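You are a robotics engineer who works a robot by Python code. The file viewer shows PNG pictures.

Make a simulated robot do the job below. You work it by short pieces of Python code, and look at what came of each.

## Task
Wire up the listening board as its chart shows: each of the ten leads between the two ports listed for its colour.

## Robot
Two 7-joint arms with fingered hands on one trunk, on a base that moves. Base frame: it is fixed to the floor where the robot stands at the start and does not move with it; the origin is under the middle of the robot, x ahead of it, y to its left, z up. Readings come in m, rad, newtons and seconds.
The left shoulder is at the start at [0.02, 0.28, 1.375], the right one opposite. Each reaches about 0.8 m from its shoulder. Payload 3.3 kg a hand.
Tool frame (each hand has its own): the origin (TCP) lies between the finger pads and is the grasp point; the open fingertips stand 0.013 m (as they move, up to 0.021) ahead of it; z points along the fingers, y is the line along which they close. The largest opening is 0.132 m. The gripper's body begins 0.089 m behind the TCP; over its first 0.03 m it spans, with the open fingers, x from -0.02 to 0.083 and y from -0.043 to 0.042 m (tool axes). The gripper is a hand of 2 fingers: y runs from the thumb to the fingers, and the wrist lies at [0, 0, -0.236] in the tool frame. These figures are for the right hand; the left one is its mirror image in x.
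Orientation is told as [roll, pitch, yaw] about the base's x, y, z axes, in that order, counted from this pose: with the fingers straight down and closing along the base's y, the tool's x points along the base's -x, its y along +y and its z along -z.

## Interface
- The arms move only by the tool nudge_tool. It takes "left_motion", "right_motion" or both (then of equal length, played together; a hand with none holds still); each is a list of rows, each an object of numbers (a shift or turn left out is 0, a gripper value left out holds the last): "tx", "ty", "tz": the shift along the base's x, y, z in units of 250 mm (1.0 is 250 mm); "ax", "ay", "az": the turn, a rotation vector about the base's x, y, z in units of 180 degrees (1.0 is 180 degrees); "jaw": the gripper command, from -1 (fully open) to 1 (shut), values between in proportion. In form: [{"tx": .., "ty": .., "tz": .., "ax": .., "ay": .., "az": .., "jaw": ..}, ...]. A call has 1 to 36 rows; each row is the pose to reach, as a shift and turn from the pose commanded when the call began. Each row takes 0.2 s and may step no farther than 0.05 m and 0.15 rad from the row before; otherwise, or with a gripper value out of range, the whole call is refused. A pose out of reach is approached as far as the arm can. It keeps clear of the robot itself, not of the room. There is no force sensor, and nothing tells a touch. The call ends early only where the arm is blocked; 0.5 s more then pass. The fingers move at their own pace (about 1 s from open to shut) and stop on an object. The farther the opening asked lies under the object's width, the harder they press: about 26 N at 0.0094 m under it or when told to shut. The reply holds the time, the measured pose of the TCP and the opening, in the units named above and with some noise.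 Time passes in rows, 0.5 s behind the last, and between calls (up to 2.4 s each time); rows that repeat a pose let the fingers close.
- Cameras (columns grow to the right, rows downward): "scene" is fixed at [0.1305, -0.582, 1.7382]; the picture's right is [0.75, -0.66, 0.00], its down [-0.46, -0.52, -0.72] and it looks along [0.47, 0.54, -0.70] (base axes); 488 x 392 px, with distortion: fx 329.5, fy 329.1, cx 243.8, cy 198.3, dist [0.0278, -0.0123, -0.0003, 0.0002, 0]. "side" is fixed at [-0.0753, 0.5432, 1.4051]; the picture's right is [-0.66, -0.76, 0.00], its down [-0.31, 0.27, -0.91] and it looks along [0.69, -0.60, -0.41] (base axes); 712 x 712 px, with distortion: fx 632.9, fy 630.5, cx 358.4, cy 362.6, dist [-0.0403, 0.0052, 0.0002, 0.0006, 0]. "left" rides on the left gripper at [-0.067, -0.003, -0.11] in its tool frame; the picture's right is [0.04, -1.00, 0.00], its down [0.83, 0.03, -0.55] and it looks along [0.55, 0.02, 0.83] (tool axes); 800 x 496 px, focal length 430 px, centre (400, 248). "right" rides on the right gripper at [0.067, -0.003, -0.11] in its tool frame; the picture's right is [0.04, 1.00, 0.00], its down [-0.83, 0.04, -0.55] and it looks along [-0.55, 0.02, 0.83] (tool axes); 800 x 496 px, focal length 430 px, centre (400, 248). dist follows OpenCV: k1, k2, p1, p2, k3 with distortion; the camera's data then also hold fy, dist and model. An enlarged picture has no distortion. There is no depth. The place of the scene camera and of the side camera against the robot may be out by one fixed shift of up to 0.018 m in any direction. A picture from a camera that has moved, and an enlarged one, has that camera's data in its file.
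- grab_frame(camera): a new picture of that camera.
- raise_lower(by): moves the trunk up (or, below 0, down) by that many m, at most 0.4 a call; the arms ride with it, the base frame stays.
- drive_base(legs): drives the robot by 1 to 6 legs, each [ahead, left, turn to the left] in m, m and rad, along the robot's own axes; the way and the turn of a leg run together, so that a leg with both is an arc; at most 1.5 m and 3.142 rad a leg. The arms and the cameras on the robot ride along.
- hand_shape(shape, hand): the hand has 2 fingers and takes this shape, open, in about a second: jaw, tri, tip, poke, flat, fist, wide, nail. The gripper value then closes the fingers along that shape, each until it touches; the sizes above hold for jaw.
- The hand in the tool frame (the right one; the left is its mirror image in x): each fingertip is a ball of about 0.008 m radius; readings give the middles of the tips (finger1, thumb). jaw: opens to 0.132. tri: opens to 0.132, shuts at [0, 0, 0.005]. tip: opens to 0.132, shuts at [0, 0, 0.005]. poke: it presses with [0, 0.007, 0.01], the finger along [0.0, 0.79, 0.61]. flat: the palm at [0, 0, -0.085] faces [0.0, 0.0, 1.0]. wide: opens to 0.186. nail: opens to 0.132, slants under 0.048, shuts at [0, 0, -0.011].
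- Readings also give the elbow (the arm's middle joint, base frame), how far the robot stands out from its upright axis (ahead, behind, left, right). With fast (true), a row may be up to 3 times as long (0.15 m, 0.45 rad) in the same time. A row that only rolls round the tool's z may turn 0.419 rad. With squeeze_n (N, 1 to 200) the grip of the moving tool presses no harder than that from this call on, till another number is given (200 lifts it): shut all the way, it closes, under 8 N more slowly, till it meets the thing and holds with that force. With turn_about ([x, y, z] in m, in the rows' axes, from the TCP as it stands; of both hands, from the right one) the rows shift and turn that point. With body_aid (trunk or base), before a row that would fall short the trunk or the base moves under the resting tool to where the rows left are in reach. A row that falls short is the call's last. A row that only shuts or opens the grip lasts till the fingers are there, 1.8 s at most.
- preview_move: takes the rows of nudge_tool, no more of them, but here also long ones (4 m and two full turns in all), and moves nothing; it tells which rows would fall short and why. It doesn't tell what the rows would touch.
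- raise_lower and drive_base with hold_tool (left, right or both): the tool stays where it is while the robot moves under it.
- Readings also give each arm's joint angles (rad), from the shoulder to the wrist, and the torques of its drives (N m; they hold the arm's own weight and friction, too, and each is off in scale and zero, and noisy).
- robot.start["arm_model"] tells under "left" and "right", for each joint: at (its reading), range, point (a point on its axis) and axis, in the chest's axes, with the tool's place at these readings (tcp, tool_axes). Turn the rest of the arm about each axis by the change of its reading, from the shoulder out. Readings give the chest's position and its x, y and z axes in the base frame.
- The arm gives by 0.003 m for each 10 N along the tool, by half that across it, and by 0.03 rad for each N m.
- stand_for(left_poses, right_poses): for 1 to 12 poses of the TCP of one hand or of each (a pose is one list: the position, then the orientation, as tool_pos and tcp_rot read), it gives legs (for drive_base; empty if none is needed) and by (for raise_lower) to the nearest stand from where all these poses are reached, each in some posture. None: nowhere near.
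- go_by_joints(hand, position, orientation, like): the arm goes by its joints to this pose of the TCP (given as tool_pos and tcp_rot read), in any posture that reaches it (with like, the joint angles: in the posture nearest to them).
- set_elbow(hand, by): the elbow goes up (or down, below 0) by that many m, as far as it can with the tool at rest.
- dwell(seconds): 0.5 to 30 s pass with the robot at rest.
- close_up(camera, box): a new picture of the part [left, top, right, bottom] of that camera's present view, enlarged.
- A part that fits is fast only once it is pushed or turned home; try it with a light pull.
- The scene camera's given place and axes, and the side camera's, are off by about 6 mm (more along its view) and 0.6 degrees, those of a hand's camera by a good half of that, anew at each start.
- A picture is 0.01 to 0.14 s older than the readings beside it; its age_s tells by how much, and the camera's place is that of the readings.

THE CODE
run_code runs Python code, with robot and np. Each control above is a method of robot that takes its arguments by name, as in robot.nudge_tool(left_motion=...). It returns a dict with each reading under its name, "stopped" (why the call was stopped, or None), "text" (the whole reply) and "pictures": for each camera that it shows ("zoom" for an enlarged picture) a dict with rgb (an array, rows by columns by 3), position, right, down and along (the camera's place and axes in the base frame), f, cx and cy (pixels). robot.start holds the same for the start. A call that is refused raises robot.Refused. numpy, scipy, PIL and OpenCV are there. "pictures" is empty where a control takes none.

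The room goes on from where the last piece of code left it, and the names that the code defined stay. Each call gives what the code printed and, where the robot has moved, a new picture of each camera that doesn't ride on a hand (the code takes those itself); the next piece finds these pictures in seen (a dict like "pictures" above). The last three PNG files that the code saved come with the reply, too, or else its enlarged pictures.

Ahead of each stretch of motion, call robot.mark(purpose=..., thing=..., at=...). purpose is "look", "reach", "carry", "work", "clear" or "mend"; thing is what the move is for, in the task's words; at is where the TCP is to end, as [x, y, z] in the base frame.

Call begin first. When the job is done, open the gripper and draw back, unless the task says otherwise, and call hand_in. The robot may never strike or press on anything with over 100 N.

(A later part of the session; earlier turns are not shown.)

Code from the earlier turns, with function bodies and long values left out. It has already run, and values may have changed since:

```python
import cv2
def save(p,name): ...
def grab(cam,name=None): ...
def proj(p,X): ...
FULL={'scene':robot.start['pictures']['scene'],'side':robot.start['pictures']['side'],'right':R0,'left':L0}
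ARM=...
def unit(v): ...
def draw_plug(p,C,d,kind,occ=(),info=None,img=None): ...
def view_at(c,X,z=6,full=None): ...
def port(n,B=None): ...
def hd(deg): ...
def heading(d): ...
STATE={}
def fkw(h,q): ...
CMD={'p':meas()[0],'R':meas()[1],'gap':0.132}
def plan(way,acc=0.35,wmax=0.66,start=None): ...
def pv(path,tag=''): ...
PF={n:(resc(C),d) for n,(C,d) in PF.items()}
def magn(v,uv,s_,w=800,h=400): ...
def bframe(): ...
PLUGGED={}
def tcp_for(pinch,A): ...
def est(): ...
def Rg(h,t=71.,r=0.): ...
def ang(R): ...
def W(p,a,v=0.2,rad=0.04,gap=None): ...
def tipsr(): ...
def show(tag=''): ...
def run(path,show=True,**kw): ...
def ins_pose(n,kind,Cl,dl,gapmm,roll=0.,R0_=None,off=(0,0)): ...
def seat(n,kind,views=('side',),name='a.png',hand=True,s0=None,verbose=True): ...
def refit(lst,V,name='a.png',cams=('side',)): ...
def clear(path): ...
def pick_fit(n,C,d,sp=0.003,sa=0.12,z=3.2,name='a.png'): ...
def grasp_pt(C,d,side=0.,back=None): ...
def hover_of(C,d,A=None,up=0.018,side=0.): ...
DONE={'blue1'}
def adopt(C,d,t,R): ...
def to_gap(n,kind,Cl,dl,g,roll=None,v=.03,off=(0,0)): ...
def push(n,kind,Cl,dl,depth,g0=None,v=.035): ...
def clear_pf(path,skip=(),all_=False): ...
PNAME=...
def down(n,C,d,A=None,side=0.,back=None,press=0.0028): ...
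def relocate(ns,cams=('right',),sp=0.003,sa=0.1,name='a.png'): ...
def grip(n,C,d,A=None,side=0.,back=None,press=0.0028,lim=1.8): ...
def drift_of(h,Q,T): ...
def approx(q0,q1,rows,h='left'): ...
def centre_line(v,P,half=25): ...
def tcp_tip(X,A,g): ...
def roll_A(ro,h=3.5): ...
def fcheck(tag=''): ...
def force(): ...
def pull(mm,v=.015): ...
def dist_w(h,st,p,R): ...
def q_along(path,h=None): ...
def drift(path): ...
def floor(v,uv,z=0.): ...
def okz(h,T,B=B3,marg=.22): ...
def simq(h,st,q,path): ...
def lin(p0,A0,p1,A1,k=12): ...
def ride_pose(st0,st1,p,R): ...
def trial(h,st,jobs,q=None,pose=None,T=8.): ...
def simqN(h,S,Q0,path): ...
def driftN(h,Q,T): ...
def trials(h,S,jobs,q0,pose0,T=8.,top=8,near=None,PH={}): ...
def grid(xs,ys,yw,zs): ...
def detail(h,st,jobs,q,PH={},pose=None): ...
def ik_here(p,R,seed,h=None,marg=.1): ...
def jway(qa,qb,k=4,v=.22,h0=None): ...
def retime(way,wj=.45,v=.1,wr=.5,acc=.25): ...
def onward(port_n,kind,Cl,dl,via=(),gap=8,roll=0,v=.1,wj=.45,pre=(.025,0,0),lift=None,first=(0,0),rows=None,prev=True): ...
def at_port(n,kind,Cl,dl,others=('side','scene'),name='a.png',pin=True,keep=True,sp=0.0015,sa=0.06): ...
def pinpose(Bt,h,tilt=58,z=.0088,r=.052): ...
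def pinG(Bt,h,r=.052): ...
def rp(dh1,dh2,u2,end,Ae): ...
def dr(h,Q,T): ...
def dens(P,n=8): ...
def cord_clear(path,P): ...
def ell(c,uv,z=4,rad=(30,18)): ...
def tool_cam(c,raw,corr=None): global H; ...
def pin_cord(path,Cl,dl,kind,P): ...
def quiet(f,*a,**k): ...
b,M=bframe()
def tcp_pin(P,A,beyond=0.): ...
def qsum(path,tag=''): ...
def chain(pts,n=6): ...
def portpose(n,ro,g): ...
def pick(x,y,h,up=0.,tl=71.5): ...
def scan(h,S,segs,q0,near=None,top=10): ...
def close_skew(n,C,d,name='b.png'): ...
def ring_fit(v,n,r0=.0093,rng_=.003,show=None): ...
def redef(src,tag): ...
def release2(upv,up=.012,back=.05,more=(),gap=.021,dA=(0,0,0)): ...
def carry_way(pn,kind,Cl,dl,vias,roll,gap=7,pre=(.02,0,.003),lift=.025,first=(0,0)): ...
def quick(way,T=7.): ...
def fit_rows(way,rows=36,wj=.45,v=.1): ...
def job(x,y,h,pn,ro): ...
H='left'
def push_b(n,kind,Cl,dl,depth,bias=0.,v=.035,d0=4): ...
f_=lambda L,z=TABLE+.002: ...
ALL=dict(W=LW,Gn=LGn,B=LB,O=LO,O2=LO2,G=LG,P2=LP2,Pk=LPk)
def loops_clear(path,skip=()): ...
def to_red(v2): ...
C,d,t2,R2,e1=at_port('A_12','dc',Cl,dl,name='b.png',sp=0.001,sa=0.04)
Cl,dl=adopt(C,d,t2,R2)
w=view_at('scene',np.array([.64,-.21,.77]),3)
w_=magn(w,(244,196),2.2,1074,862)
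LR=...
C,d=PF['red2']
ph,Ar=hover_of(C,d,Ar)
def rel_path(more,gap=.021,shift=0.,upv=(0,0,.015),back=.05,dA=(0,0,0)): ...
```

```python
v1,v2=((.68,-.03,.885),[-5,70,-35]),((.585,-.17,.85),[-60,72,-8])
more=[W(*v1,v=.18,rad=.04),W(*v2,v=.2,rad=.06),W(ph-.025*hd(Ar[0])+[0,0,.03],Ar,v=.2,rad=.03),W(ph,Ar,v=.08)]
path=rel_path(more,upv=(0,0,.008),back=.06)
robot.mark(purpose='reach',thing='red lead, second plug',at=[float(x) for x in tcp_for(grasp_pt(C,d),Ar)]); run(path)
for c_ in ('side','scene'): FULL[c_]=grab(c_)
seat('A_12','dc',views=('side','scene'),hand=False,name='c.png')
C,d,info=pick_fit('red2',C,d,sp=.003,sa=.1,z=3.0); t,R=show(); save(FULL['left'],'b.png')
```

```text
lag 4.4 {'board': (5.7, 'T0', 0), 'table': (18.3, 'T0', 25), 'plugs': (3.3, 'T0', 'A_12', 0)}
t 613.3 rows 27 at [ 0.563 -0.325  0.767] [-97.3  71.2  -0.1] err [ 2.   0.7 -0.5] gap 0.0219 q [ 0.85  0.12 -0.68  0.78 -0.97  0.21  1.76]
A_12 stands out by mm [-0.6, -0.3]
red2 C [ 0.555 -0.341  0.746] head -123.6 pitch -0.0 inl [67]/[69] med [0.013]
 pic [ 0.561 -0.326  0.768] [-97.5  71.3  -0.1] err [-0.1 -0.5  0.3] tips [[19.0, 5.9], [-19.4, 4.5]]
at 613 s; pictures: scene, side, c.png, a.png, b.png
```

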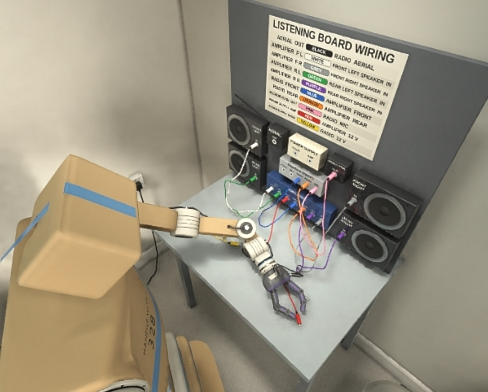

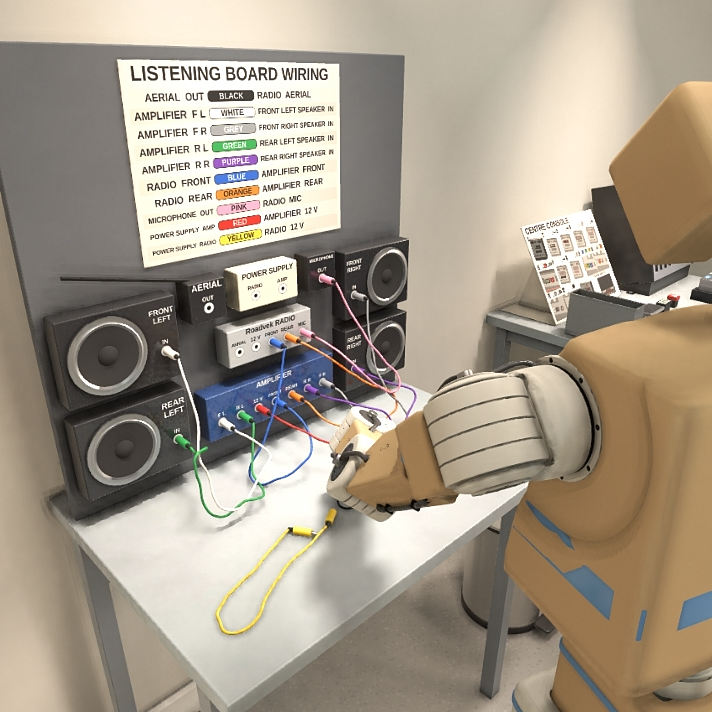

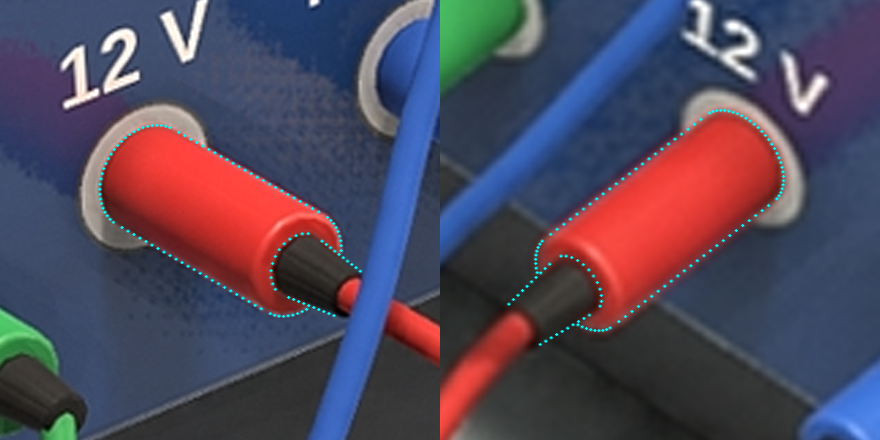

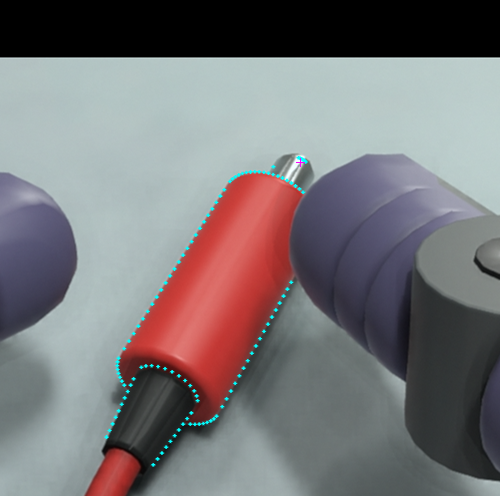

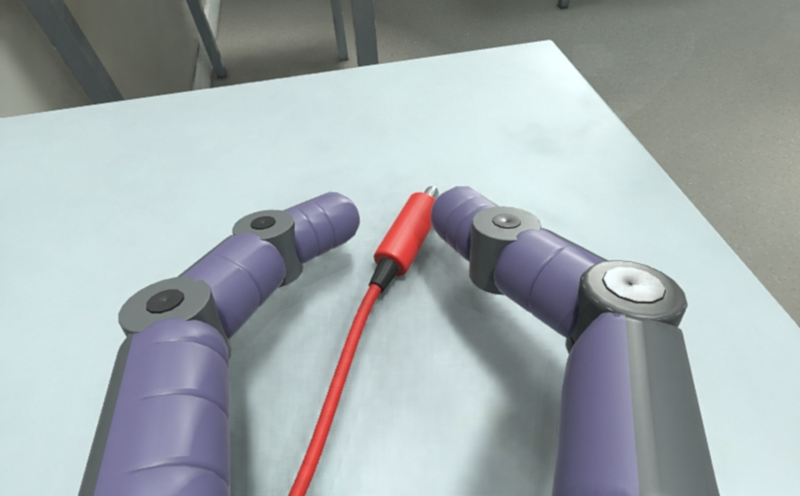

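```python
A=[-97.5,72,0]; p1=tcp_for(grasp_pt(C,d,back=.005)-[0,0,.0035],A)
if pv(plan([W(p1,A,v=.05)])):
    C1,d1,up=down('red2',C,d,A=A,back=.005,press=.0035)
    if up<2.3: Cl,dl=close_skew('red2',C1,d1,name='a.png'); print(Cl*1000,dl,STATE['left_finger_gap'])
```

```text
3 every row is in reach
t 614.5 rows 4 at [ 0.559 -0.332  0.749] [-97.5  72.1  -0. ] err [ 0.2 -0.6  3.1] gap 0.022 q [ 0.89  0.07 -0.75  0.6  -0.93  0.33  1.69]
down C [ 0.557 -0.341  0.745] head -123.6 pitch 0.5 inl [95]/[96] med [0.02]
tip along -12.1 radial 16.6 up 1.0; tip along 3.9 radial 18.5 up 2.1; 
pad above axis 1.5 pad above table by pose 6.8 7.9
t 615.4 rows 2 at [ 0.558 -0.332  0.749] [-97.7  72.2  -0.2] err [-0.5 -0.1  2.4] gap 0.0081 q [ 0.89  0.07 -0.76  0.59 -0.93  0.33  1.69]
held C [ 0.555 -0.34   0.746] head -106.6 pitch 1.4 inl [64]/[66] med [0.025]
tip along -3.4 radial 14.3 up 2.0; tip along -0.1 radial 12.9 up 1.2; 
[ 1.596 -1.618  7.827] [-0.324 -0.157  0.933] 0.0081
at 616 s; pictures: scene, side, b.png, a.png
```

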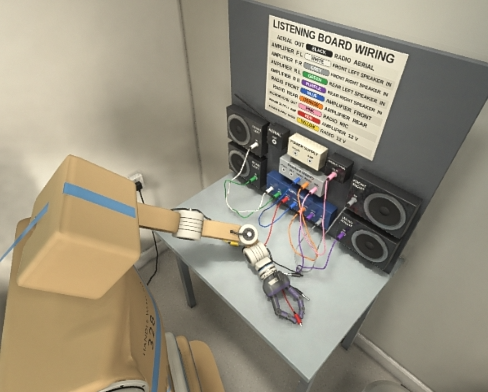

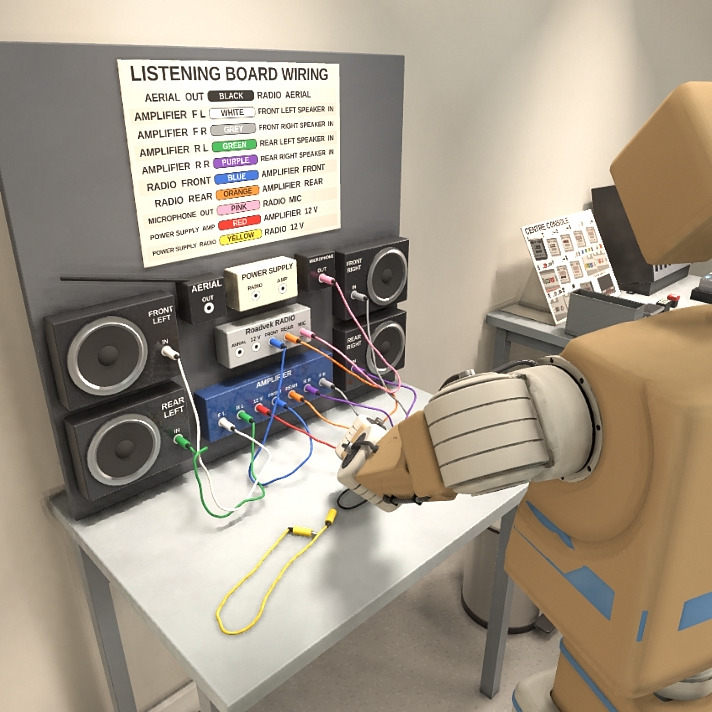

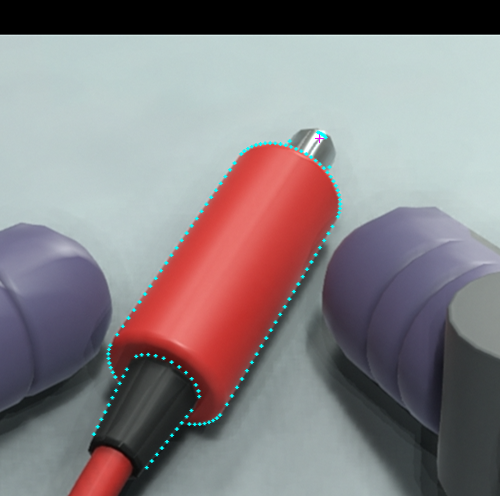

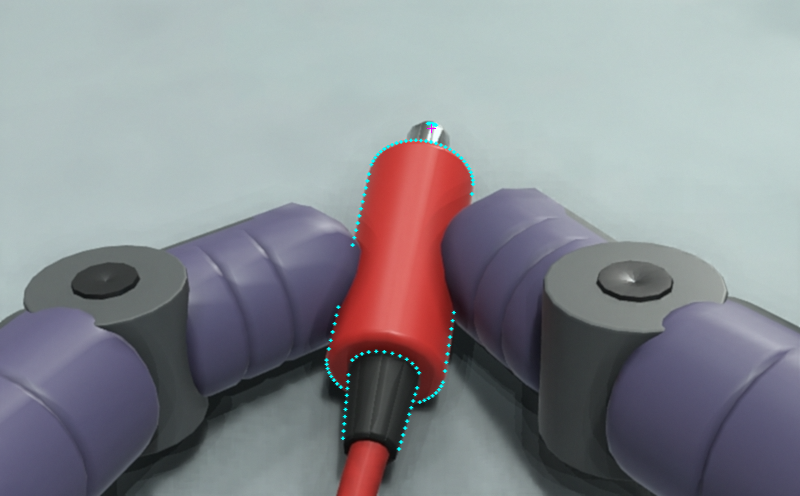

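```python
dl0=unit(np.array([-.33,-.11,.937])); Cl0=np.array([Cl[0],-.0015,Cl[2]]); res=[]
for roll in (0,-15,-30):
  for v1 in [((.585,-.27,.87),[-72,72,0]),((.585,-.27,.87),[-78,64,-8]),((.59,-.26,.88),[-58,72,-8])]:
    for v2 in [((.70,-.125,1.04),[-15,72,roll*.8]),((.70,-.125,1.04),[-25,78,roll*.8]),((.70,-.125,1.04),[-5,78,roll*.8]),((.70,-.125,1.04),[-18,84,roll*.8])]:
        way=carry_way('P_AMP','dc',Cl0,dl0,[v1,v2],roll,gap=8,pre=(.02,0,.002),lift=.03)
        D,mg,e,T,path=quick(way); res.append((roll,v1,v2,D,mg,e,T))
        if mg>.1: print(roll,v1[1],v2[1],np.round(D,3),round(mg,2),round(e*1000,1),round(T,1))
```

```text
0 [-72, 72, 0] [-15, 72, 0.0] [0.065 0.252] 0.24 0.1 8.7
0 [-72, 72, 0] [-25, 78, 0.0] [0.032 0.284] 0.32 0.2 9.6
0 [-78, 64, -8] [-25, 78, 0.0] [0.015 0.27 ] 0.25 0.2 8.9
0 [-78, 64, -8] [-5, 78, 0.0] [-0.206  0.332] 0.25 0.2 11.9
0 [-58, 72, -8] [-15, 72, 0.0] [0.027 0.299] 0.3 0.2 9.5
0 [-58, 72, -8] [-25, 78, 0.0] [0.042 0.3  ] 0.31 0.3 10.0
-15 [-72, 72, 0] [-25, 78, -12.0] [0.055 0.248] 0.2 0.2 9.0
-15 [-78, 64, -8] [-5, 78, -12.0] [-0.195  0.309] 0.25 0.3 12.4
-15 [-58, 72, -8] [-15, 72, -12.0] [0.068 0.254] 0.24 0.2 8.8
-15 [-58, 72, -8] [-25, 78, -12.0] [0.073 0.263] 0.29 0.4 9.5
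-30 [-78, 64, -8] [-5, 78, -24.0] [-0.156  0.274] 0.19 0.3 14.1
at 616 s; pictures: none, as the robot has not moved
```

```python
for v1,v2 in [([-78,64,-8],[-22,80,0]),([-78,66,-5],[-18,80,0]),([-75,68,-4],[-28,82,0]),([-78,64,0],[-25,80,4])]:
    way=carry_way('P_AMP','dc',Cl0,dl0,[((.585,-.27,.87),v1),((.70,-.125,1.04),v2)],0,gap=8,pre=(.02,0,.002),lift=.03)
    path=fit_rows(way); pe,Re=ins_pose('P_AMP','dc',Cl0,dl0,-9,R0_=path[-1][1]); full=path+[(pe,Re,.013),(pe,Re,.021)]
    Q=q_along(path); print(len(path),drift(path),'maxdq',np.abs(np.diff(Q,axis=0)).max(0).round(2),clear(full[2:]),loops_clear(full))
```

```text
36 (-0.084, 0.351, array([ 1.34,  0.34, -1.19,  1.45,  0.66, -1.63,  2.25])) maxdq [0.09 0.06 0.11 0.13 0.17 0.1  0.13] {'board': (6.9, 'T0', 35), 'table': (26.1, 'F0', 0), 'plugs': (37.2, 'T1', 'MIC', 35)} {}
36 (-0.202, 0.374, array([ 1.36,  0.26, -1.26,  1.34,  1.15, -1.61,  1.82])) maxdq [0.11 0.06 0.13 0.14 0.2  0.1  0.13] {'board': (6.9, 'T0', 35), 'table': (29.4, 'F0', 0), 'plugs': (37.2, 'T1', 'MIC', 35)} {}
36 (-0.052, 0.338, array([ 1.36,  0.3 , -1.25,  1.4 ,  0.93, -1.63,  2.02])) maxdq [0.1  0.06 0.11 0.13 0.19 0.09 0.13] {'board': (6.9, 'T0', 35), 'table': (26.9, 'T0', 0), 'plugs': (37.2, 'T1', 'MIC', 35)} {}
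36 (-0.042, 0.322, array([ 1.34,  0.35, -1.17,  1.47,  0.55, -1.63,  2.33])) maxdq [0.09 0.06 0.1  0.12 0.17 0.09 0.11] {'board': (6.9, 'T0', 35), 'table': (24.9, 'T0', 0), 'plugs': (37.2, 'T1', 'MIC', 35)} {}
at 616 s; pictures: none, as the robot has not moved
```

```python
pe,Re=ins_pose('P_AMP','dc',Cl0,dl0,-16,R0_=path[-1][1])
if pv(path[1::2]+[path[-1],(pe,Re,0.0)]):
    robot.mark(purpose='carry',thing='red lead to port '+PNAME['P_AMP'],at=[float(x) for x in ins_pose('P_AMP','dc',Cl0,dl0,-9,R0_=path[-1][1])[0]]); run(path)
    for c_ in ('side','scene'): FULL[c_]=grab(c_)
    tt=np.array(tipsr()); print(tt*1000); Cl0[1]=tt[:,1].mean()
    C,d,t2,R2,e1=at_port('P_AMP','dc',Cl0,dl0,sa=.1,sp=.002); save(FULL['left'],'b.png')
```

```text
20 every row is in reach
t 623.2 rows 36 at [ 0.808 -0.081  1.067] [10.  70.4  0.3] err [-0.9  0.2 -0.1] gap 0.0096 q [ 1.34  0.37 -1.14  1.51  0.43 -1.66  2.42]
[[  0.2  10.8   3.6]
 [ -0.1 -12.3   3.8]]
ports ['P_RADIO', 'P_AMP'] cam shift [-0.7  0.5 -0.  -0.5  0.   0.6] rms 0.3
hand only: gap 7.4 left 1.61 up 0.51 yaw 0.6 pitch 5.0 [59] [62]
joint:     gap 9.6 left 1.36 up 1.88 yaw 0.7 pitch 2.8 [57, 22] [57, 73] [0.034, 0.203] | others [(77, [9.6, 1.9, 2.8]), (77, [9.6, 1.9, 2.8])]
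tip along -3.9 radial 11.4 up 2.4; tip along -1.3 radial 12.1 up 2.3;
at 623 s; pictures: scene, side, a.png, b.png
```

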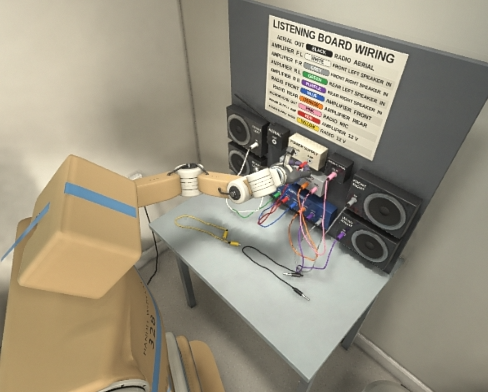

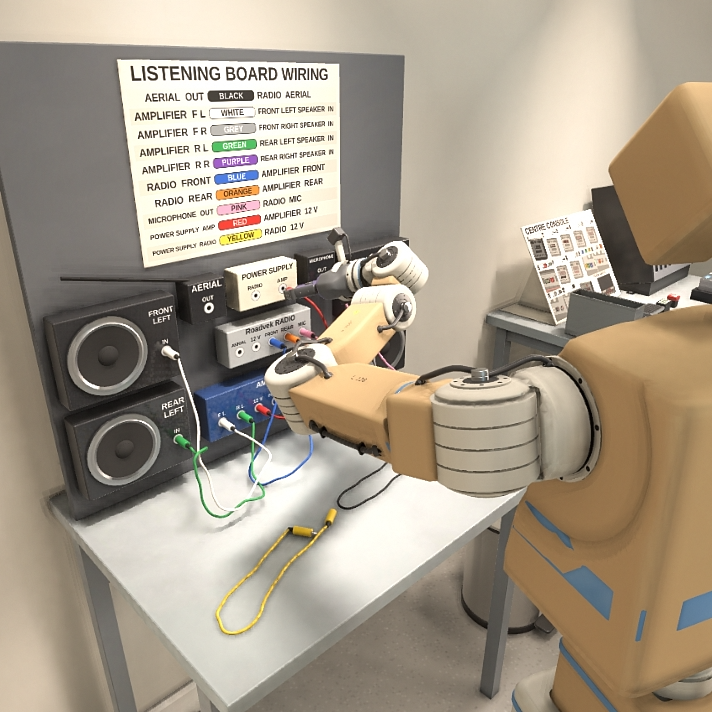

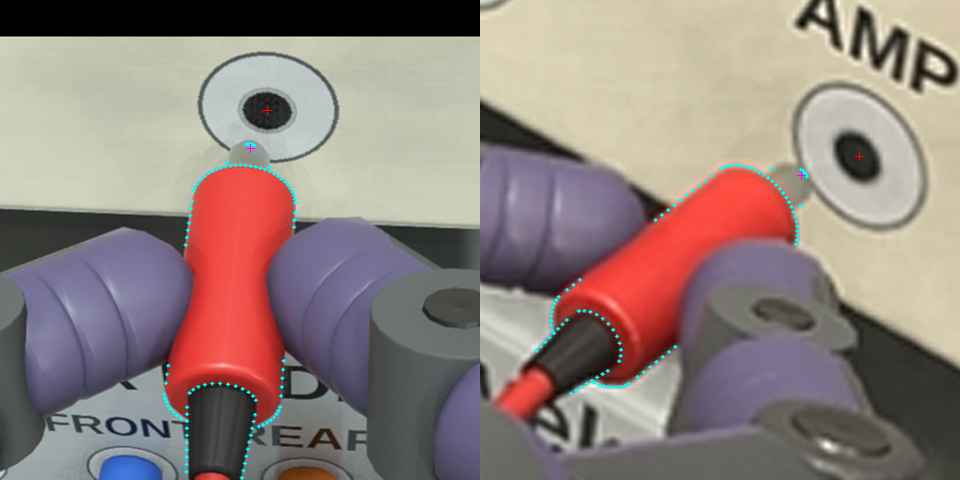

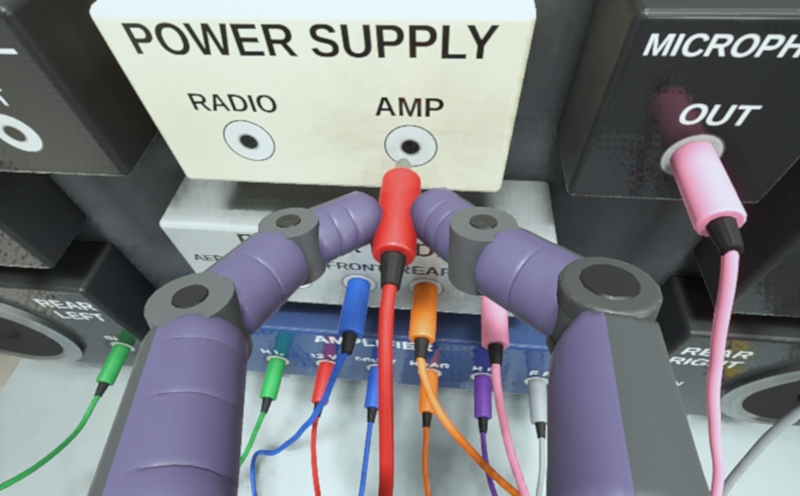

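```python
Cl,dl=adopt(C,d,t2,R2); to_gap('P_AMP','dc',Cl,dl,3.)
for c_ in ('side','scene'): FULL[c_]=grab(c_)
C,d,t2,R2,e1=at_port('P_AMP','dc',Cl,dl,name='b.png',sp=0.001,sa=0.04); print(np.array(tipsr())*1000, ((C-t2)@R2-Cl)*1000, d@R2-dl)
w=view_at('side',C+.012*d,6); sc=w['f']/np.linalg.norm(C-w['position'])/1000; m=magn(w,proj(w,C+.012*d),10/sc,600,500); im=draw_plug(m,C,d,'dc',()); q=proj(m,port('P_AMP')); cv2.drawMarker(im,(int(q[0]),int(q[1])),(255,0,0),cv2.MARKER_CROSS,8,1); save(im,'a.png')
```

```text
{'board': (18.7, 'T0', 2), 'table': (316.6, 'T0', 2), 'plugs': (43.0, 'T1', 'MIC', 2)}
t 624.2 rows 3 at [ 0.816 -0.082  1.069] [ 9.1 67.7  0.7] err [ 0.6 -0.6  2.2] gap 0.0096 q [ 1.31  0.34 -1.04  1.47  0.4  -1.64  2.35]
ring [-0.3   0.43  8.91] 7.8
ports ['P_RADIO', 'P_AMP'] cam shift [ 0.3  0.3 -0.7  0.9  0.1 -0.8] rms 0.3
hand only: gap 1.0 left 0.43 up -1.10 yaw -0.1 pitch 2.1 [72] [72]
joint:     gap 2.9 left 0.23 up 0.29 yaw 0.1 pitch 0.3 [55, 35] [58, 65] [0.035, 0.114] | others [(89, [2.7, 0.2, 0.5]), (84, [2.8, 0.3, 0.3])]
tip along -3.9 radial 11.5 up 2.4; tip along -1.3 radial 12.0 up 2.3; 
[[  0.2  10.8   3.6]
 [ -0.1 -12.3   3.8]] [-0.044 -0.085 -0.03 ] [-0.001  0.002 -0.   ]
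at 625 s; pictures: scene, side, b.png, a.png
```

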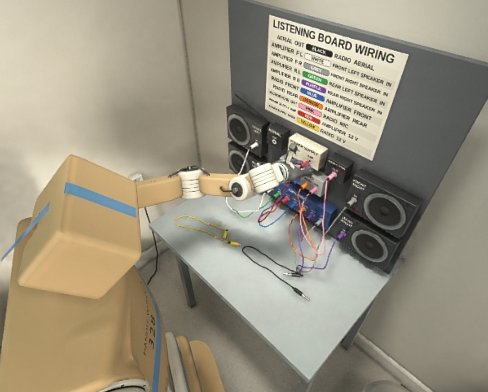

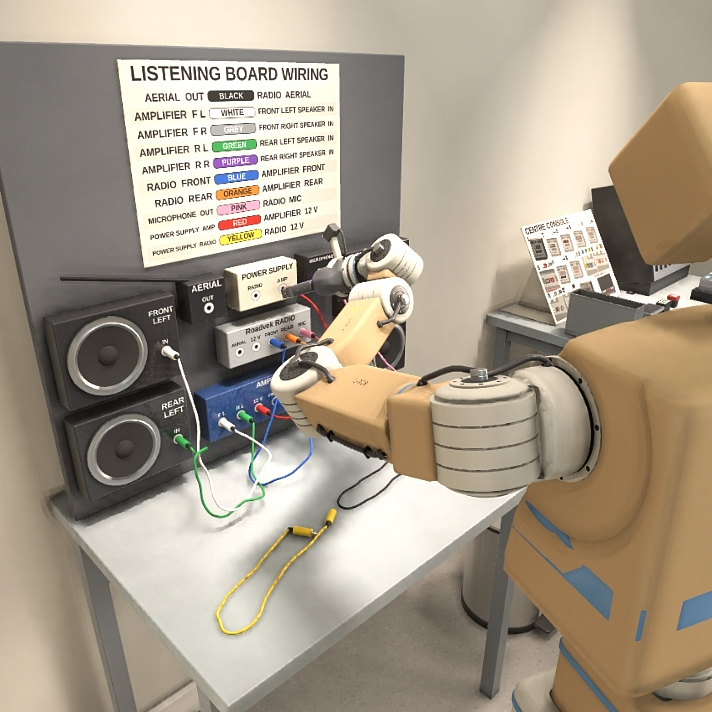

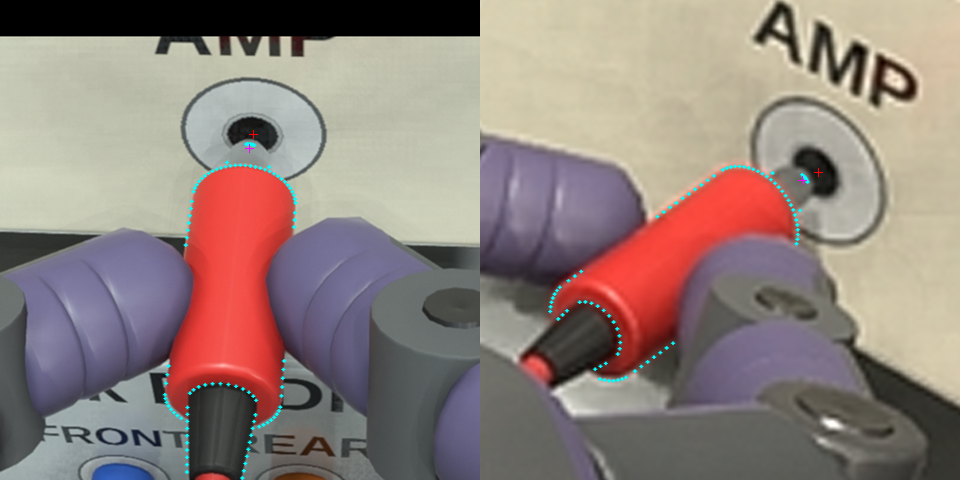

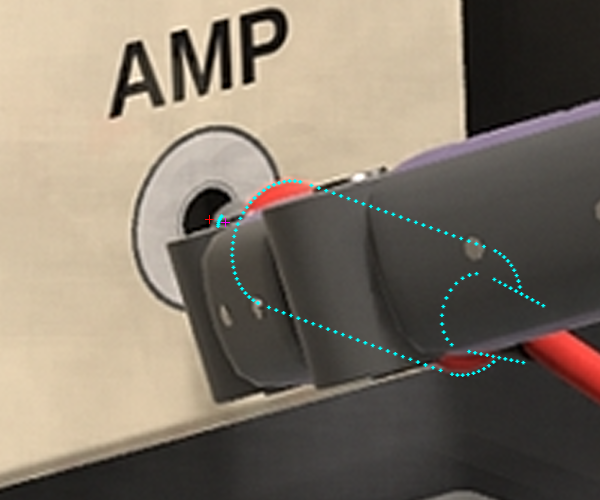

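```python
Cl,dl=adopt(C,d,t2,R2)
robot.mark(purpose='work',thing='push red plug into its port',at=[float(x) for x in ins_pose('P_AMP','dc',Cl,dl,-9,R0_=R2)[0]])
push_b('P_AMP','dc',Cl,dl,9+6,bias=-.4,v=.03,d0=2); seat('P_AMP','dc',views=('side','scene')); show()
```

```text
{'board': (0.7, 'T0', 4), 'table': (316.1, 'T0', 3), 'plugs': (37.1, 'T1', 'MIC', 4)}
t 626.3 rows 5 at [ 0.829 -0.083  1.07 ] [ 9.3 67.4  0.5] err [-3.6 -1.9  3.7] gap 0.011 q [ 1.31  0.3  -0.98  1.37  0.39 -1.58  2.32]
P_AMP stands out by mm [-0.4, 7.4, -0.4]
 pic [ 0.83  -0.083  1.068] [ 9.2 67.5  0.5] err [-2.7 -2.   1.6] tips [[10.8, 3.6], [-11.4, 3.4]]
at 627 s; pictures: scene, side, a.png
```

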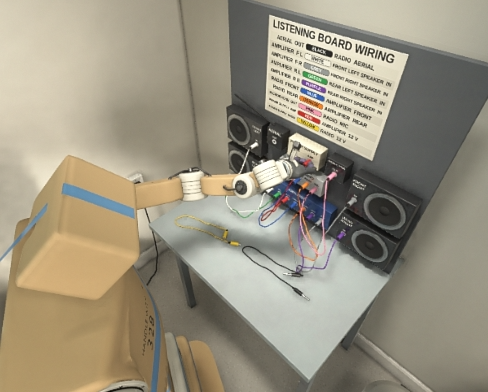

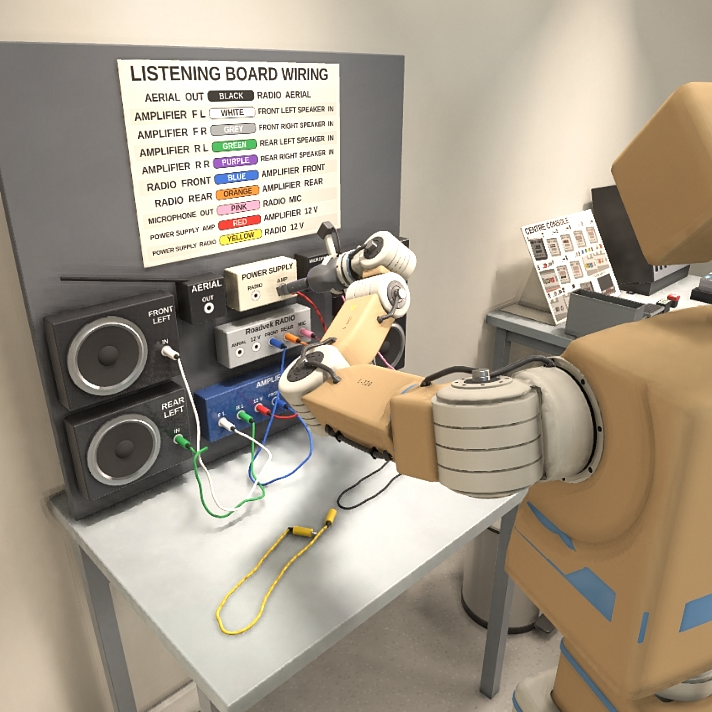

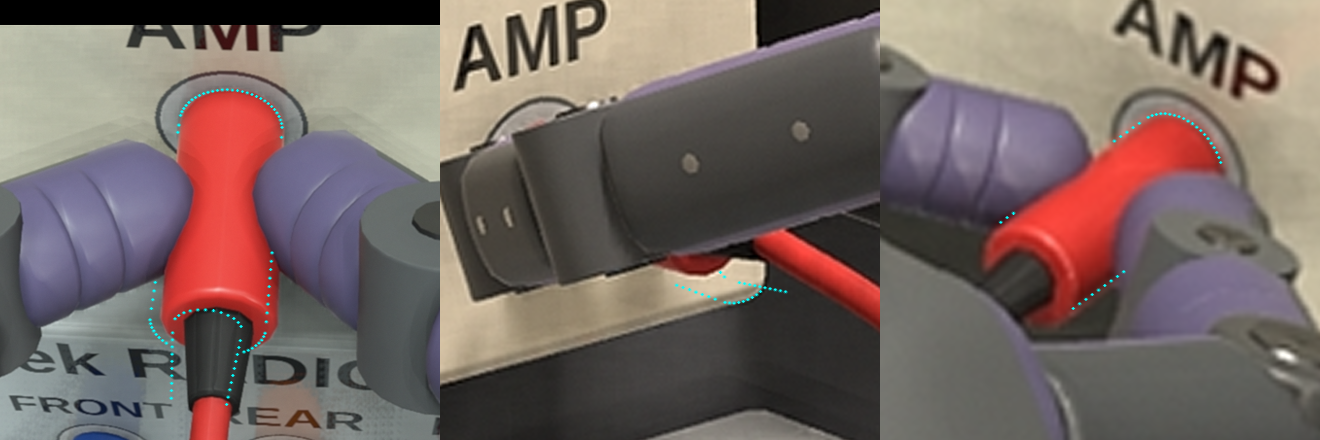

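```python
PLUGGED['P_AMP']='red'; DONE.add('red2')
for c_ in ('side','scene'): FULL[c_]=grab(c_)
relocate(['yellow2','yellow1'],cams=('side','scene'),sp=.002,sa=.06,name='c.png')
X=np.array([.73,-.06,.9]); V2=view_at('scene',X,3.6); save(cv2.resize(np.ascontiguousarray(V2['rgb']),None,fx=2,fy=2,interpolation=cv2.INTER_CUBIC),'b.png'); save(grab('left'),'a.png')
```

```text
yellow2 C [0.596 0.015 0.746] head -53.6 pitch 0.3 inl [93, 46]/[102, 65] med [0.054, 0.078]
yellow1 C [0.597 0.072 0.746] head -144.9 pitch 0.1 inl [61, 54]/[81, 82] med [0.046, 0.084]
at 627 s; pictures: c.png, b.png, a.png
```

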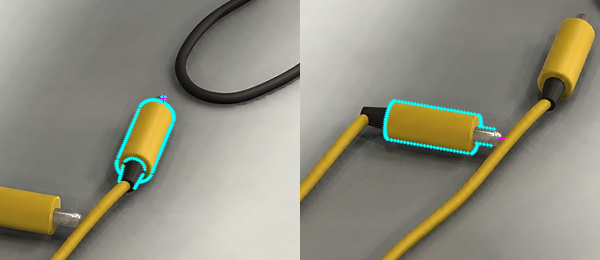

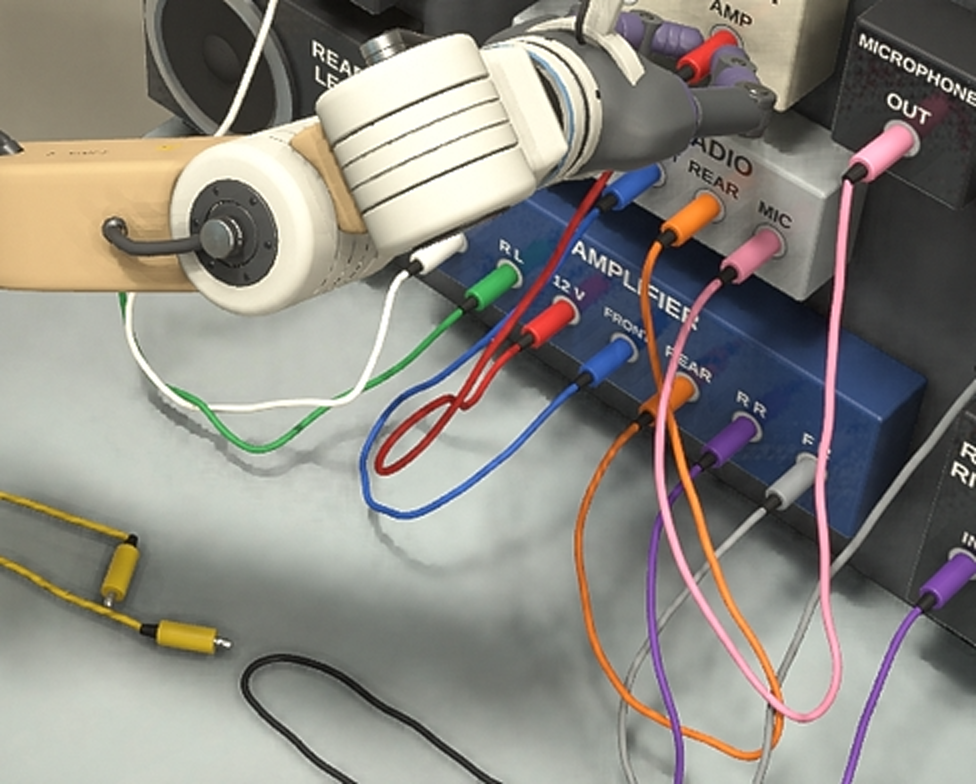

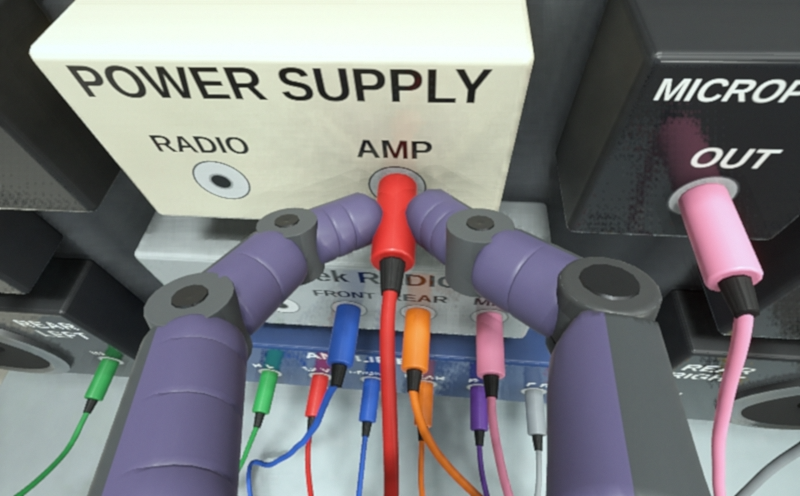

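```python
LR=np.array([(0.808,-0.082,1.063),(0.77,-0.085,1.05),(0.735,-0.085,1.02),(0.705,-0.085,0.98),(0.68,-0.08,0.93),(0.665,-0.07,0.88),(0.68,-0.05,0.85),(0.72,-0.03,0.85),(0.76,-0.02,0.845),(0.803,-0.012,0.843)]); print(proj(V2,LR).round(0)*2); ALL['R']=LR
C,d=PF['yellow2']; Ar=[-48,71.5,0]; ph,Ar=hover_of(C,d,Ar); p1=tcp_for(grasp_pt(C,d),Ar); print(clear_pf([(p1,Rg(*Ar),.021)],['yellow2']))
for v1,v2 in [(((.71,-.035,1.06),[-25,76,0]),((.615,.035,.90),[-52,74,0])),(((.71,-.03,1.05),[-18,80,0]),((.62,.035,.90),[-48,78,0])),(((.715,-.03,1.06),[-32,72,0]),((.62,.03,.90),[-58,72,0]))]:
    more=[W(*v1,v=.18,rad=.04),W(*v2,v=.2,rad=.05),W(ph-.008*hd(Ar[0])+[0,0,.035],Ar,v=.18,rad=.03),W(ph,Ar,v=.08)]
    path=rel_path(more,upv=(0,0,.015),back=.05,dA=np.array([-5,3,0])); qsum(path); print(loops_clear(path[6:])); pv(path)
```

```text
[[670.  82.]
 [616. 144.]
 [554. 228.]
 [502. 324.]
 [448. 420.]
 [406. 494.]
 [396. 496.]
 [426. 434.]
 [468. 392.]
 [516. 348.]]
[(-3.3, 'F1', 'yellow1', 0), (201.4, 'T0', 'black2', 0)]
lag 3.3 {'board': (2.9, 'T0', 0), 'table': (18.3, 'T0', 20), 'plugs': (3.8, 'F0', 'P_AMP', 0)}
 22 err 90.2 min [ 0.54 -0.37 -1.05  1.35  0.02 -1.98 -1.07] max [ 1.31  0.51  2.21  2.31  1.44 -1.45  2.33] end [ 1.21 -0.37  2.21  1.95  0.02 -1.98 -0.85]
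{'R': (14.9, 'T0', 1)}
 22 left hand would fall short: row 15, 16, 17, 18, 19, 20, 21, 22 (row 15: joint 6 at its end (1 is at the shoulder); short by 0.036 m and 0.087 rad; another posture of the arm reaches the last pose; with body_aid the robot looks for a place from which the rows are in reach)
lag 3.3 {'board': (2.9, 'T0', 0), 'table': (18.3, 'T0', 19), 'plugs': (3.8, 'F0', 'P_AMP', 0)}
 21 err 0.4 min [-0.09  0.05 -1.06  1.35 -1.41 -1.67  1.85] max [ 1.31  0.64  0.8   2.33  0.49 -0.24  2.65] end [-0.09  0.06  0.77  1.87 -1.32 -0.25  1.85]
{'R': (11.7, 'T0', 1)}
 21 every row is in reach
lag 3.3 {'board': (2.9, 'T0', 0), 'table': (18.3, 'T0', 21), 'plugs': (3.8, 'F0', 'P_AMP', 0)}
 23 err 84.7 min [ 0.66 -0.37 -1.04  1.35  0.02 -1.98 -0.85] max [ 1.31  0.47  2.21  2.23  1.03 -1.51  2.33] end [ 1.21 -0.37  2.21  1.95  0.02 -1.98 -0.85]
{'R': (14.2, 'T0', 2)}
 23 left hand would fall short: row 15, 16, 17, 18, 19, 20, 21, 22, 23 (row 15: the arm would meet the robot's body; short by 0.029 m and 0.07 rad; another posture of the arm reaches the last pose; with body_aid the robot looks for a place from which the rows are in reach)
at 627 s; pictures: scene, side
```

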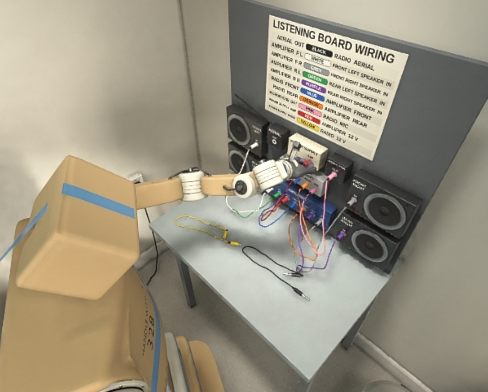

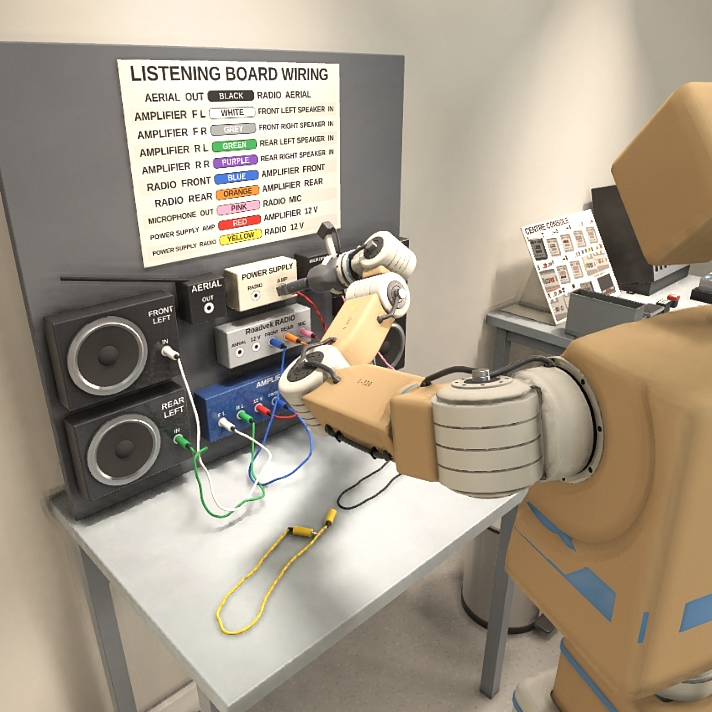

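```python
for h in (-70,-62,-54,-46,-38,-30):
    A_=[h,72,0]; print(h,[clear_pf([(tcp_for(grasp_pt(C,d,back=bk)-[0,0,.0005],A_),Rg(*A_),.02)],['yellow2'])[0][:2] for bk in (.006,.003)])
def eval_way(way,start=None):
    path=plan([dict(w,v=.12) for w in way],acc=5,start=start); Q=q_along(path); lo_,hi_=ARM[H]['rng'].T
    e=max(np.linalg.norm(fkw(H,q)[0]-x[0]) for q,x in zip(Q[1::2],path[::2])); return np.minimum(Q-lo_,hi_-Q).min(),np.abs(np.diff(Q,axis=0)).sum(),e,Q[-1],path
Ar=[-36,71.5,0]; ph,Ar=hover_of(C,d,Ar); A0=ang(CMD['R']); out=[]
for P1,P2 in [((.70,-.03,1.04),(.62,.03,.89)),((.68,-.06,1.04),(.60,-.0,.88))]:
  for A1 in ([-10,80,0],[-15,86,0],[-22,84,10],[-10,82,-15],[-22,84,-15]):
    for A2 in ([-40,78,0],[-50,72,0],[-40,72,-12],[-45,80,10]):
        way=[W(CMD['p']-.053*M[0]+[0,0,.015],A0+[-3,4,0],rad=.02),W(P1,A1),W(P2,A2,rad=.05),W(ph+[0,0,.035],Ar,rad=.03),W(ph,Ar)]
        mg,trav,e,q,path=eval_way(way); out.append((round(mg,2),round(trav,1),round(e*1000,1),P1,A1,A2,q.round(2)))
for o in sorted(out,key=lambda o:o[1]-8*min(o[0],.25))[:8]: print(o)
```

```text
-70 [(3.2, 'F2'), (3.4, 'F2')]
-62 [(-1.1, 'F1'), (-0.3, 'F1')]
-54 [(-3.5, 'F1'), (-2.4, 'F1')]
-46 [(-4.6, 'F1'), (-4.0, 'F1')]
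-38 [(-5.9, 'F1'), (-5.2, 'F1')]
-30 [(-6.6, 'F1'), (-6.0, 'F1')]
(np.float64(0.13), np.float64(6.5), np.float64(0.2), (0.68, -0.06, 1.04), [-22, 84, -15], [-40, 78, 0], array([ 0.45,  1.17, -1.61,  2.04,  0.89, -0.31,  2.4 ]))
(np.float64(0.18), np.float64(6.9), np.float64(0.2), (0.7, -0.03, 1.04), [-22, 84, 10], [-45, 80, 10], array([ 0.26,  1.16, -1.36,  2.04,  0.8 , -0.3 ,  2.37]))
(np.float64(0.13), np.float64(6.7), np.float64(0.1), (0.68, -0.06, 1.04), [-22, 84, -15], [-45, 80, 10], array([ 0.45,  1.17, -1.61,  2.04,  0.89, -0.31,  2.4 ]))
(np.float64(0.16), np.float64(7.0), np.float64(0.3), (0.7, -0.03, 1.04), [-22, 84, 10], [-40, 78, 0], array([ 0.26,  1.16, -1.35,  2.04,  0.8 , -0.3 ,  2.37]))
(np.float64(0.12), np.float64(7.4), np.float64(0.2), (0.68, -0.06, 1.04), [-22, 84, -15], [-40, 72, -12], array([ 0.45,  1.17, -1.6 ,  2.04,  0.89, -0.31,  2.4 ]))
(np.float64(0.14), np.float64(7.8), np.float64(0.2), (0.68, -0.06, 1.04), [-22, 84, -15], [-50, 72, 0], array([ 0.44,  1.17, -1.59,  2.04,  0.88, -0.31,  2.4 ]))
(np.float64(0.15), np.float64(8.0), np.float64(0.2), (0.7, -0.03, 1.04), [-22, 84, 10], [-40, 72, -12], array([ 0.24,  1.16, -1.33,  2.04,  0.79, -0.29,  2.37]))
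(np.float64(0.17), np.float64(8.2), np.float64(0.2), (0.7, -0.03, 1.04), [-22, 84, 10], [-50, 72, 0], array([ 0.24,  1.16, -1.33,  2.04,  0.79, -0.29,  2.37]))
at 627 s; pictures: none, as the robot has not moved
```

```python
Ar=[-71,71.5,0]; ph,Ar=hover_of(C,d,Ar); out=[]
for P1,P2 in [((.70,-.03,1.04),(.62,.03,.89)),((.68,-.06,1.04),(.605,.0,.88))]:
  for A1 in ([-15,86,0],[-22,84,10],[-22,84,-15],[-28,88,0],[-18,88,15]):
    for A2 in ([-52,78,0],[-60,72,0],[-55,80,10]):
        way=[W(CMD['p']-.053*M[0]+[0,0,.015],A0+[-3,4,0],rad=.02),W(P1,A1),W(P2,A2,rad=.05),W(ph+[0,0,.035],Ar,rad=.03),W(ph,Ar)]
        mg,trav,e,q,path=eval_way(way); out.append((round(mg,2),round(trav,1),round(e*1000,1),P1,P2,A1,A2,q.round(2)))
out.sort(key=lambda o:o[1]-12*min(o[0],.25))
for o in out[:6]: print(o)
for o in out[:3]:
    more=[W(o[3],o[5],v=.18,rad=.04),W(o[4],o[6],v=.2,rad=.05),W(ph+[0,0,.035],Ar,v=.18,rad=.03),W(ph,Ar,v=.08)]
    path=rel_path(more,upv=(0,0,.015),back=.05,dA=np.array([-3,4,0])); qsum(path); print(loops_clear(path[6:])); pv(path)
```

```text
(np.float64(0.19), np.float64(7.6), np.float64(0.2), (0.68, -0.06, 1.04), (0.605, 0.0, 0.88), [-28, 88, 0], [-55, 80, 10], array([ 0.82,  1.28, -1.71,  1.63,  0.37,  0.5 ,  2.64]))
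(np.float64(0.18), np.float64(7.6), np.float64(0.2), (0.68, -0.06, 1.04), (0.605, 0.0, 0.88), [-28, 88, 0], [-52, 78, 0], array([ 0.82,  1.28, -1.71,  1.63,  0.37,  0.5 ,  2.64]))
(np.float64(0.19), np.float64(8.0), np.float64(0.2), (0.7, -0.03, 1.04), (0.62, 0.03, 0.89), [-22, 84, 10], [-55, 80, 10], array([ 0.49,  1.27, -1.26,  1.64,  0.18,  0.52,  2.54]))
(np.float64(0.18), np.float64(8.0), np.float64(0.2), (0.68, -0.06, 1.04), (0.605, 0.0, 0.88), [-28, 88, 0], [-60, 72, 0], array([ 0.82,  1.28, -1.72,  1.63,  0.38,  0.5 ,  2.64]))
(np.float64(0.15), np.float64(7.8), np.float64(0.2), (0.68, -0.06, 1.04), (0.605, 0.0, 0.88), [-22, 84, -15], [-52, 78, 0], array([ 0.68,  1.28, -1.52,  1.63,  0.29,  0.51,  2.6 ]))
(np.float64(0.19), np.float64(8.3), np.float64(0.2), (0.7, -0.03, 1.04), (0.62, 0.03, 0.89), [-22, 84, 10], [-60, 72, 0], array([ 0.46,  1.27, -1.22,  1.64,  0.16,  0.52,  2.53]))
lag 3.3 {'board': (2.9, 'T0', 0), 'table': (18.3, 'T0', 21), 'plugs': (3.8, 'F0', 'P_AMP', 0)}
 23 err 0.2 min [ 0.81  0.29 -1.7   1.35  0.32 -1.69  2.31] max [ 1.32  1.41 -0.97  2.32  0.64  0.5   2.63] end [ 0.81  1.28 -1.7   1.63  0.37  0.5   2.63]
{'R': (16.1, 'T0', 1)}
 23 every row is in reach
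lag 3.3 {'board': (2.9, 'T0', 0), 'table': (18.3, 'T0', 21), 'plugs': (3.8, 'F0', 'P_AMP', 0)}
 23 err 0.3 min [ 0.8   0.29 -1.7   1.35  0.32 -1.69  2.31] max [ 1.32  1.43 -0.97  2.33  0.64  0.5   2.67] end [ 0.8   1.28 -1.7   1.63  0.37  0.5   2.63]
{'R': (16.2, 'T0', 0)}
 23 every row is in reach
lag 3.3 {'board': (2.9, 'T0', 0), 'table': (18.3, 'T0', 20), 'plugs': (3.8, 'F0', 'P_AMP', 0)}
 22 err 0.4 min [ 0.45  0.29 -1.23  1.35  0.15 -1.69  2.3 ] max [ 1.32  1.47 -0.97  2.33  0.46  0.52  2.58] end [ 0.47  1.27 -1.23  1.64  0.17  0.52  2.53]
{'R': (10.8, 'T0', 1)}
 22 every row is in reach
at 627 s; pictures: scene, side
```

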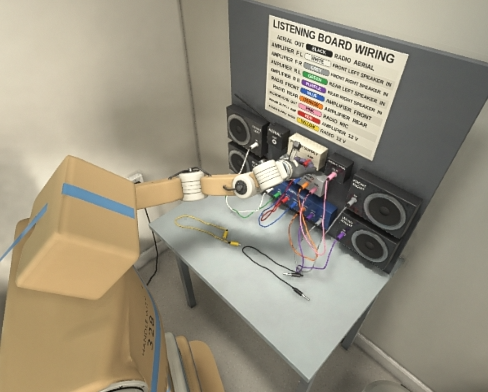

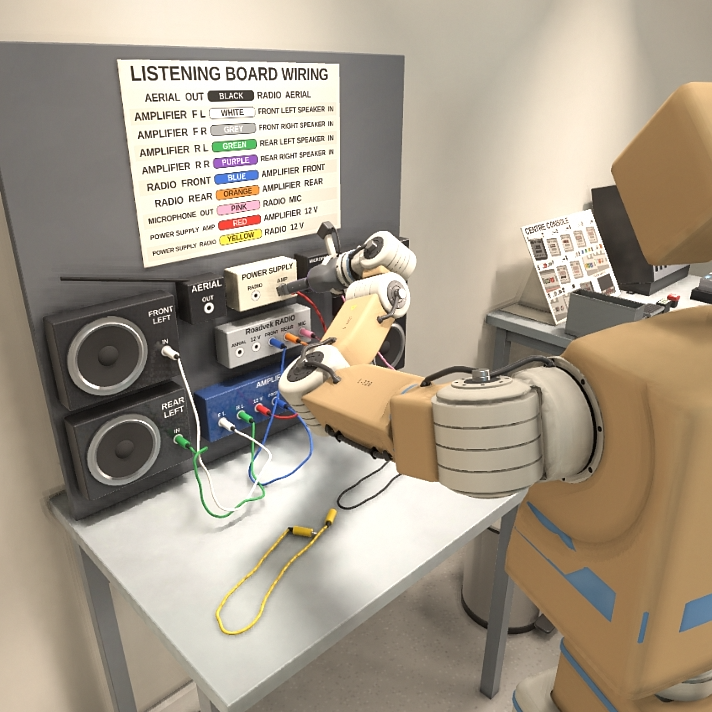

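```python
more=[W((.695,-.04,1.05),[-21,84,8],v=.18,rad=.04),W((.615,.025,.89),[-55,80,8],v=.2,rad=.05),W(ph+[0,0,.035],Ar,v=.18,rad=.03),W(ph,Ar,v=.08)]
path=rel_path(more,upv=(0,0,.016),back=.05,dA=np.array([-3,4,0])); Q=qsum(path); print(loops_clear(path[6:]))
lo_,hi_=ARM[H]['rng'].T
if pv(path) and np.minimum(Q-lo_,hi_-Q).min()>.1:
    robot.mark(purpose='reach',thing='yellow lead, plug',at=[float(x) for x in tcp_for(grasp_pt(C,d),Ar)]); run(path)
    for c_ in ('side','scene'): FULL[c_]=grab(c_)
    seat('P_AMP','dc',views=('side','scene'),hand=False,name='c.png')
    C,d,info=pick_fit('yellow2',C,d,sp=.002,sa=.08,z=3.0); t,R=show(); save(FULL['left'],'b.png')
```

```text
lag 3.3 {'board': (2.9, 'T0', 0), 'table': (18.3, 'T0', 20), 'plugs': (3.8, 'F0', 'P_AMP', 0)}
 22 err 0.3 min [ 0.61  0.29 -1.42  1.35  0.22 -1.69  2.31] max [ 1.32  1.47 -0.97  2.35  0.48  0.51  2.61] end [ 0.61  1.28 -1.42  1.64  0.25  0.51  2.57]
{'R': (14.4, 'T0', 1)}
 22 every row is in reach
t 632.8 rows 22 at [0.59  0.03  0.768] [-71.   71.5  -0.4] err [0.3 1.  0.2] gap 0.02 q [ 0.46  1.28 -1.22  1.66  0.17  0.51  2.53]
P_AMP stands out by mm [0.4, -0.2]
yellow2 C [0.595 0.016 0.746] head -53.6 pitch 0.1 inl [67]/[71] med [0.022]
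 pic [0.59  0.028 0.767] [-71.1  71.6  -0.4] err [ 0.2 -1.1 -0.7] tips [[18.0, 5.6], [-19.0, 5.1]]
at 633 s; pictures: scene, side, c.png, a.png, b.png
```

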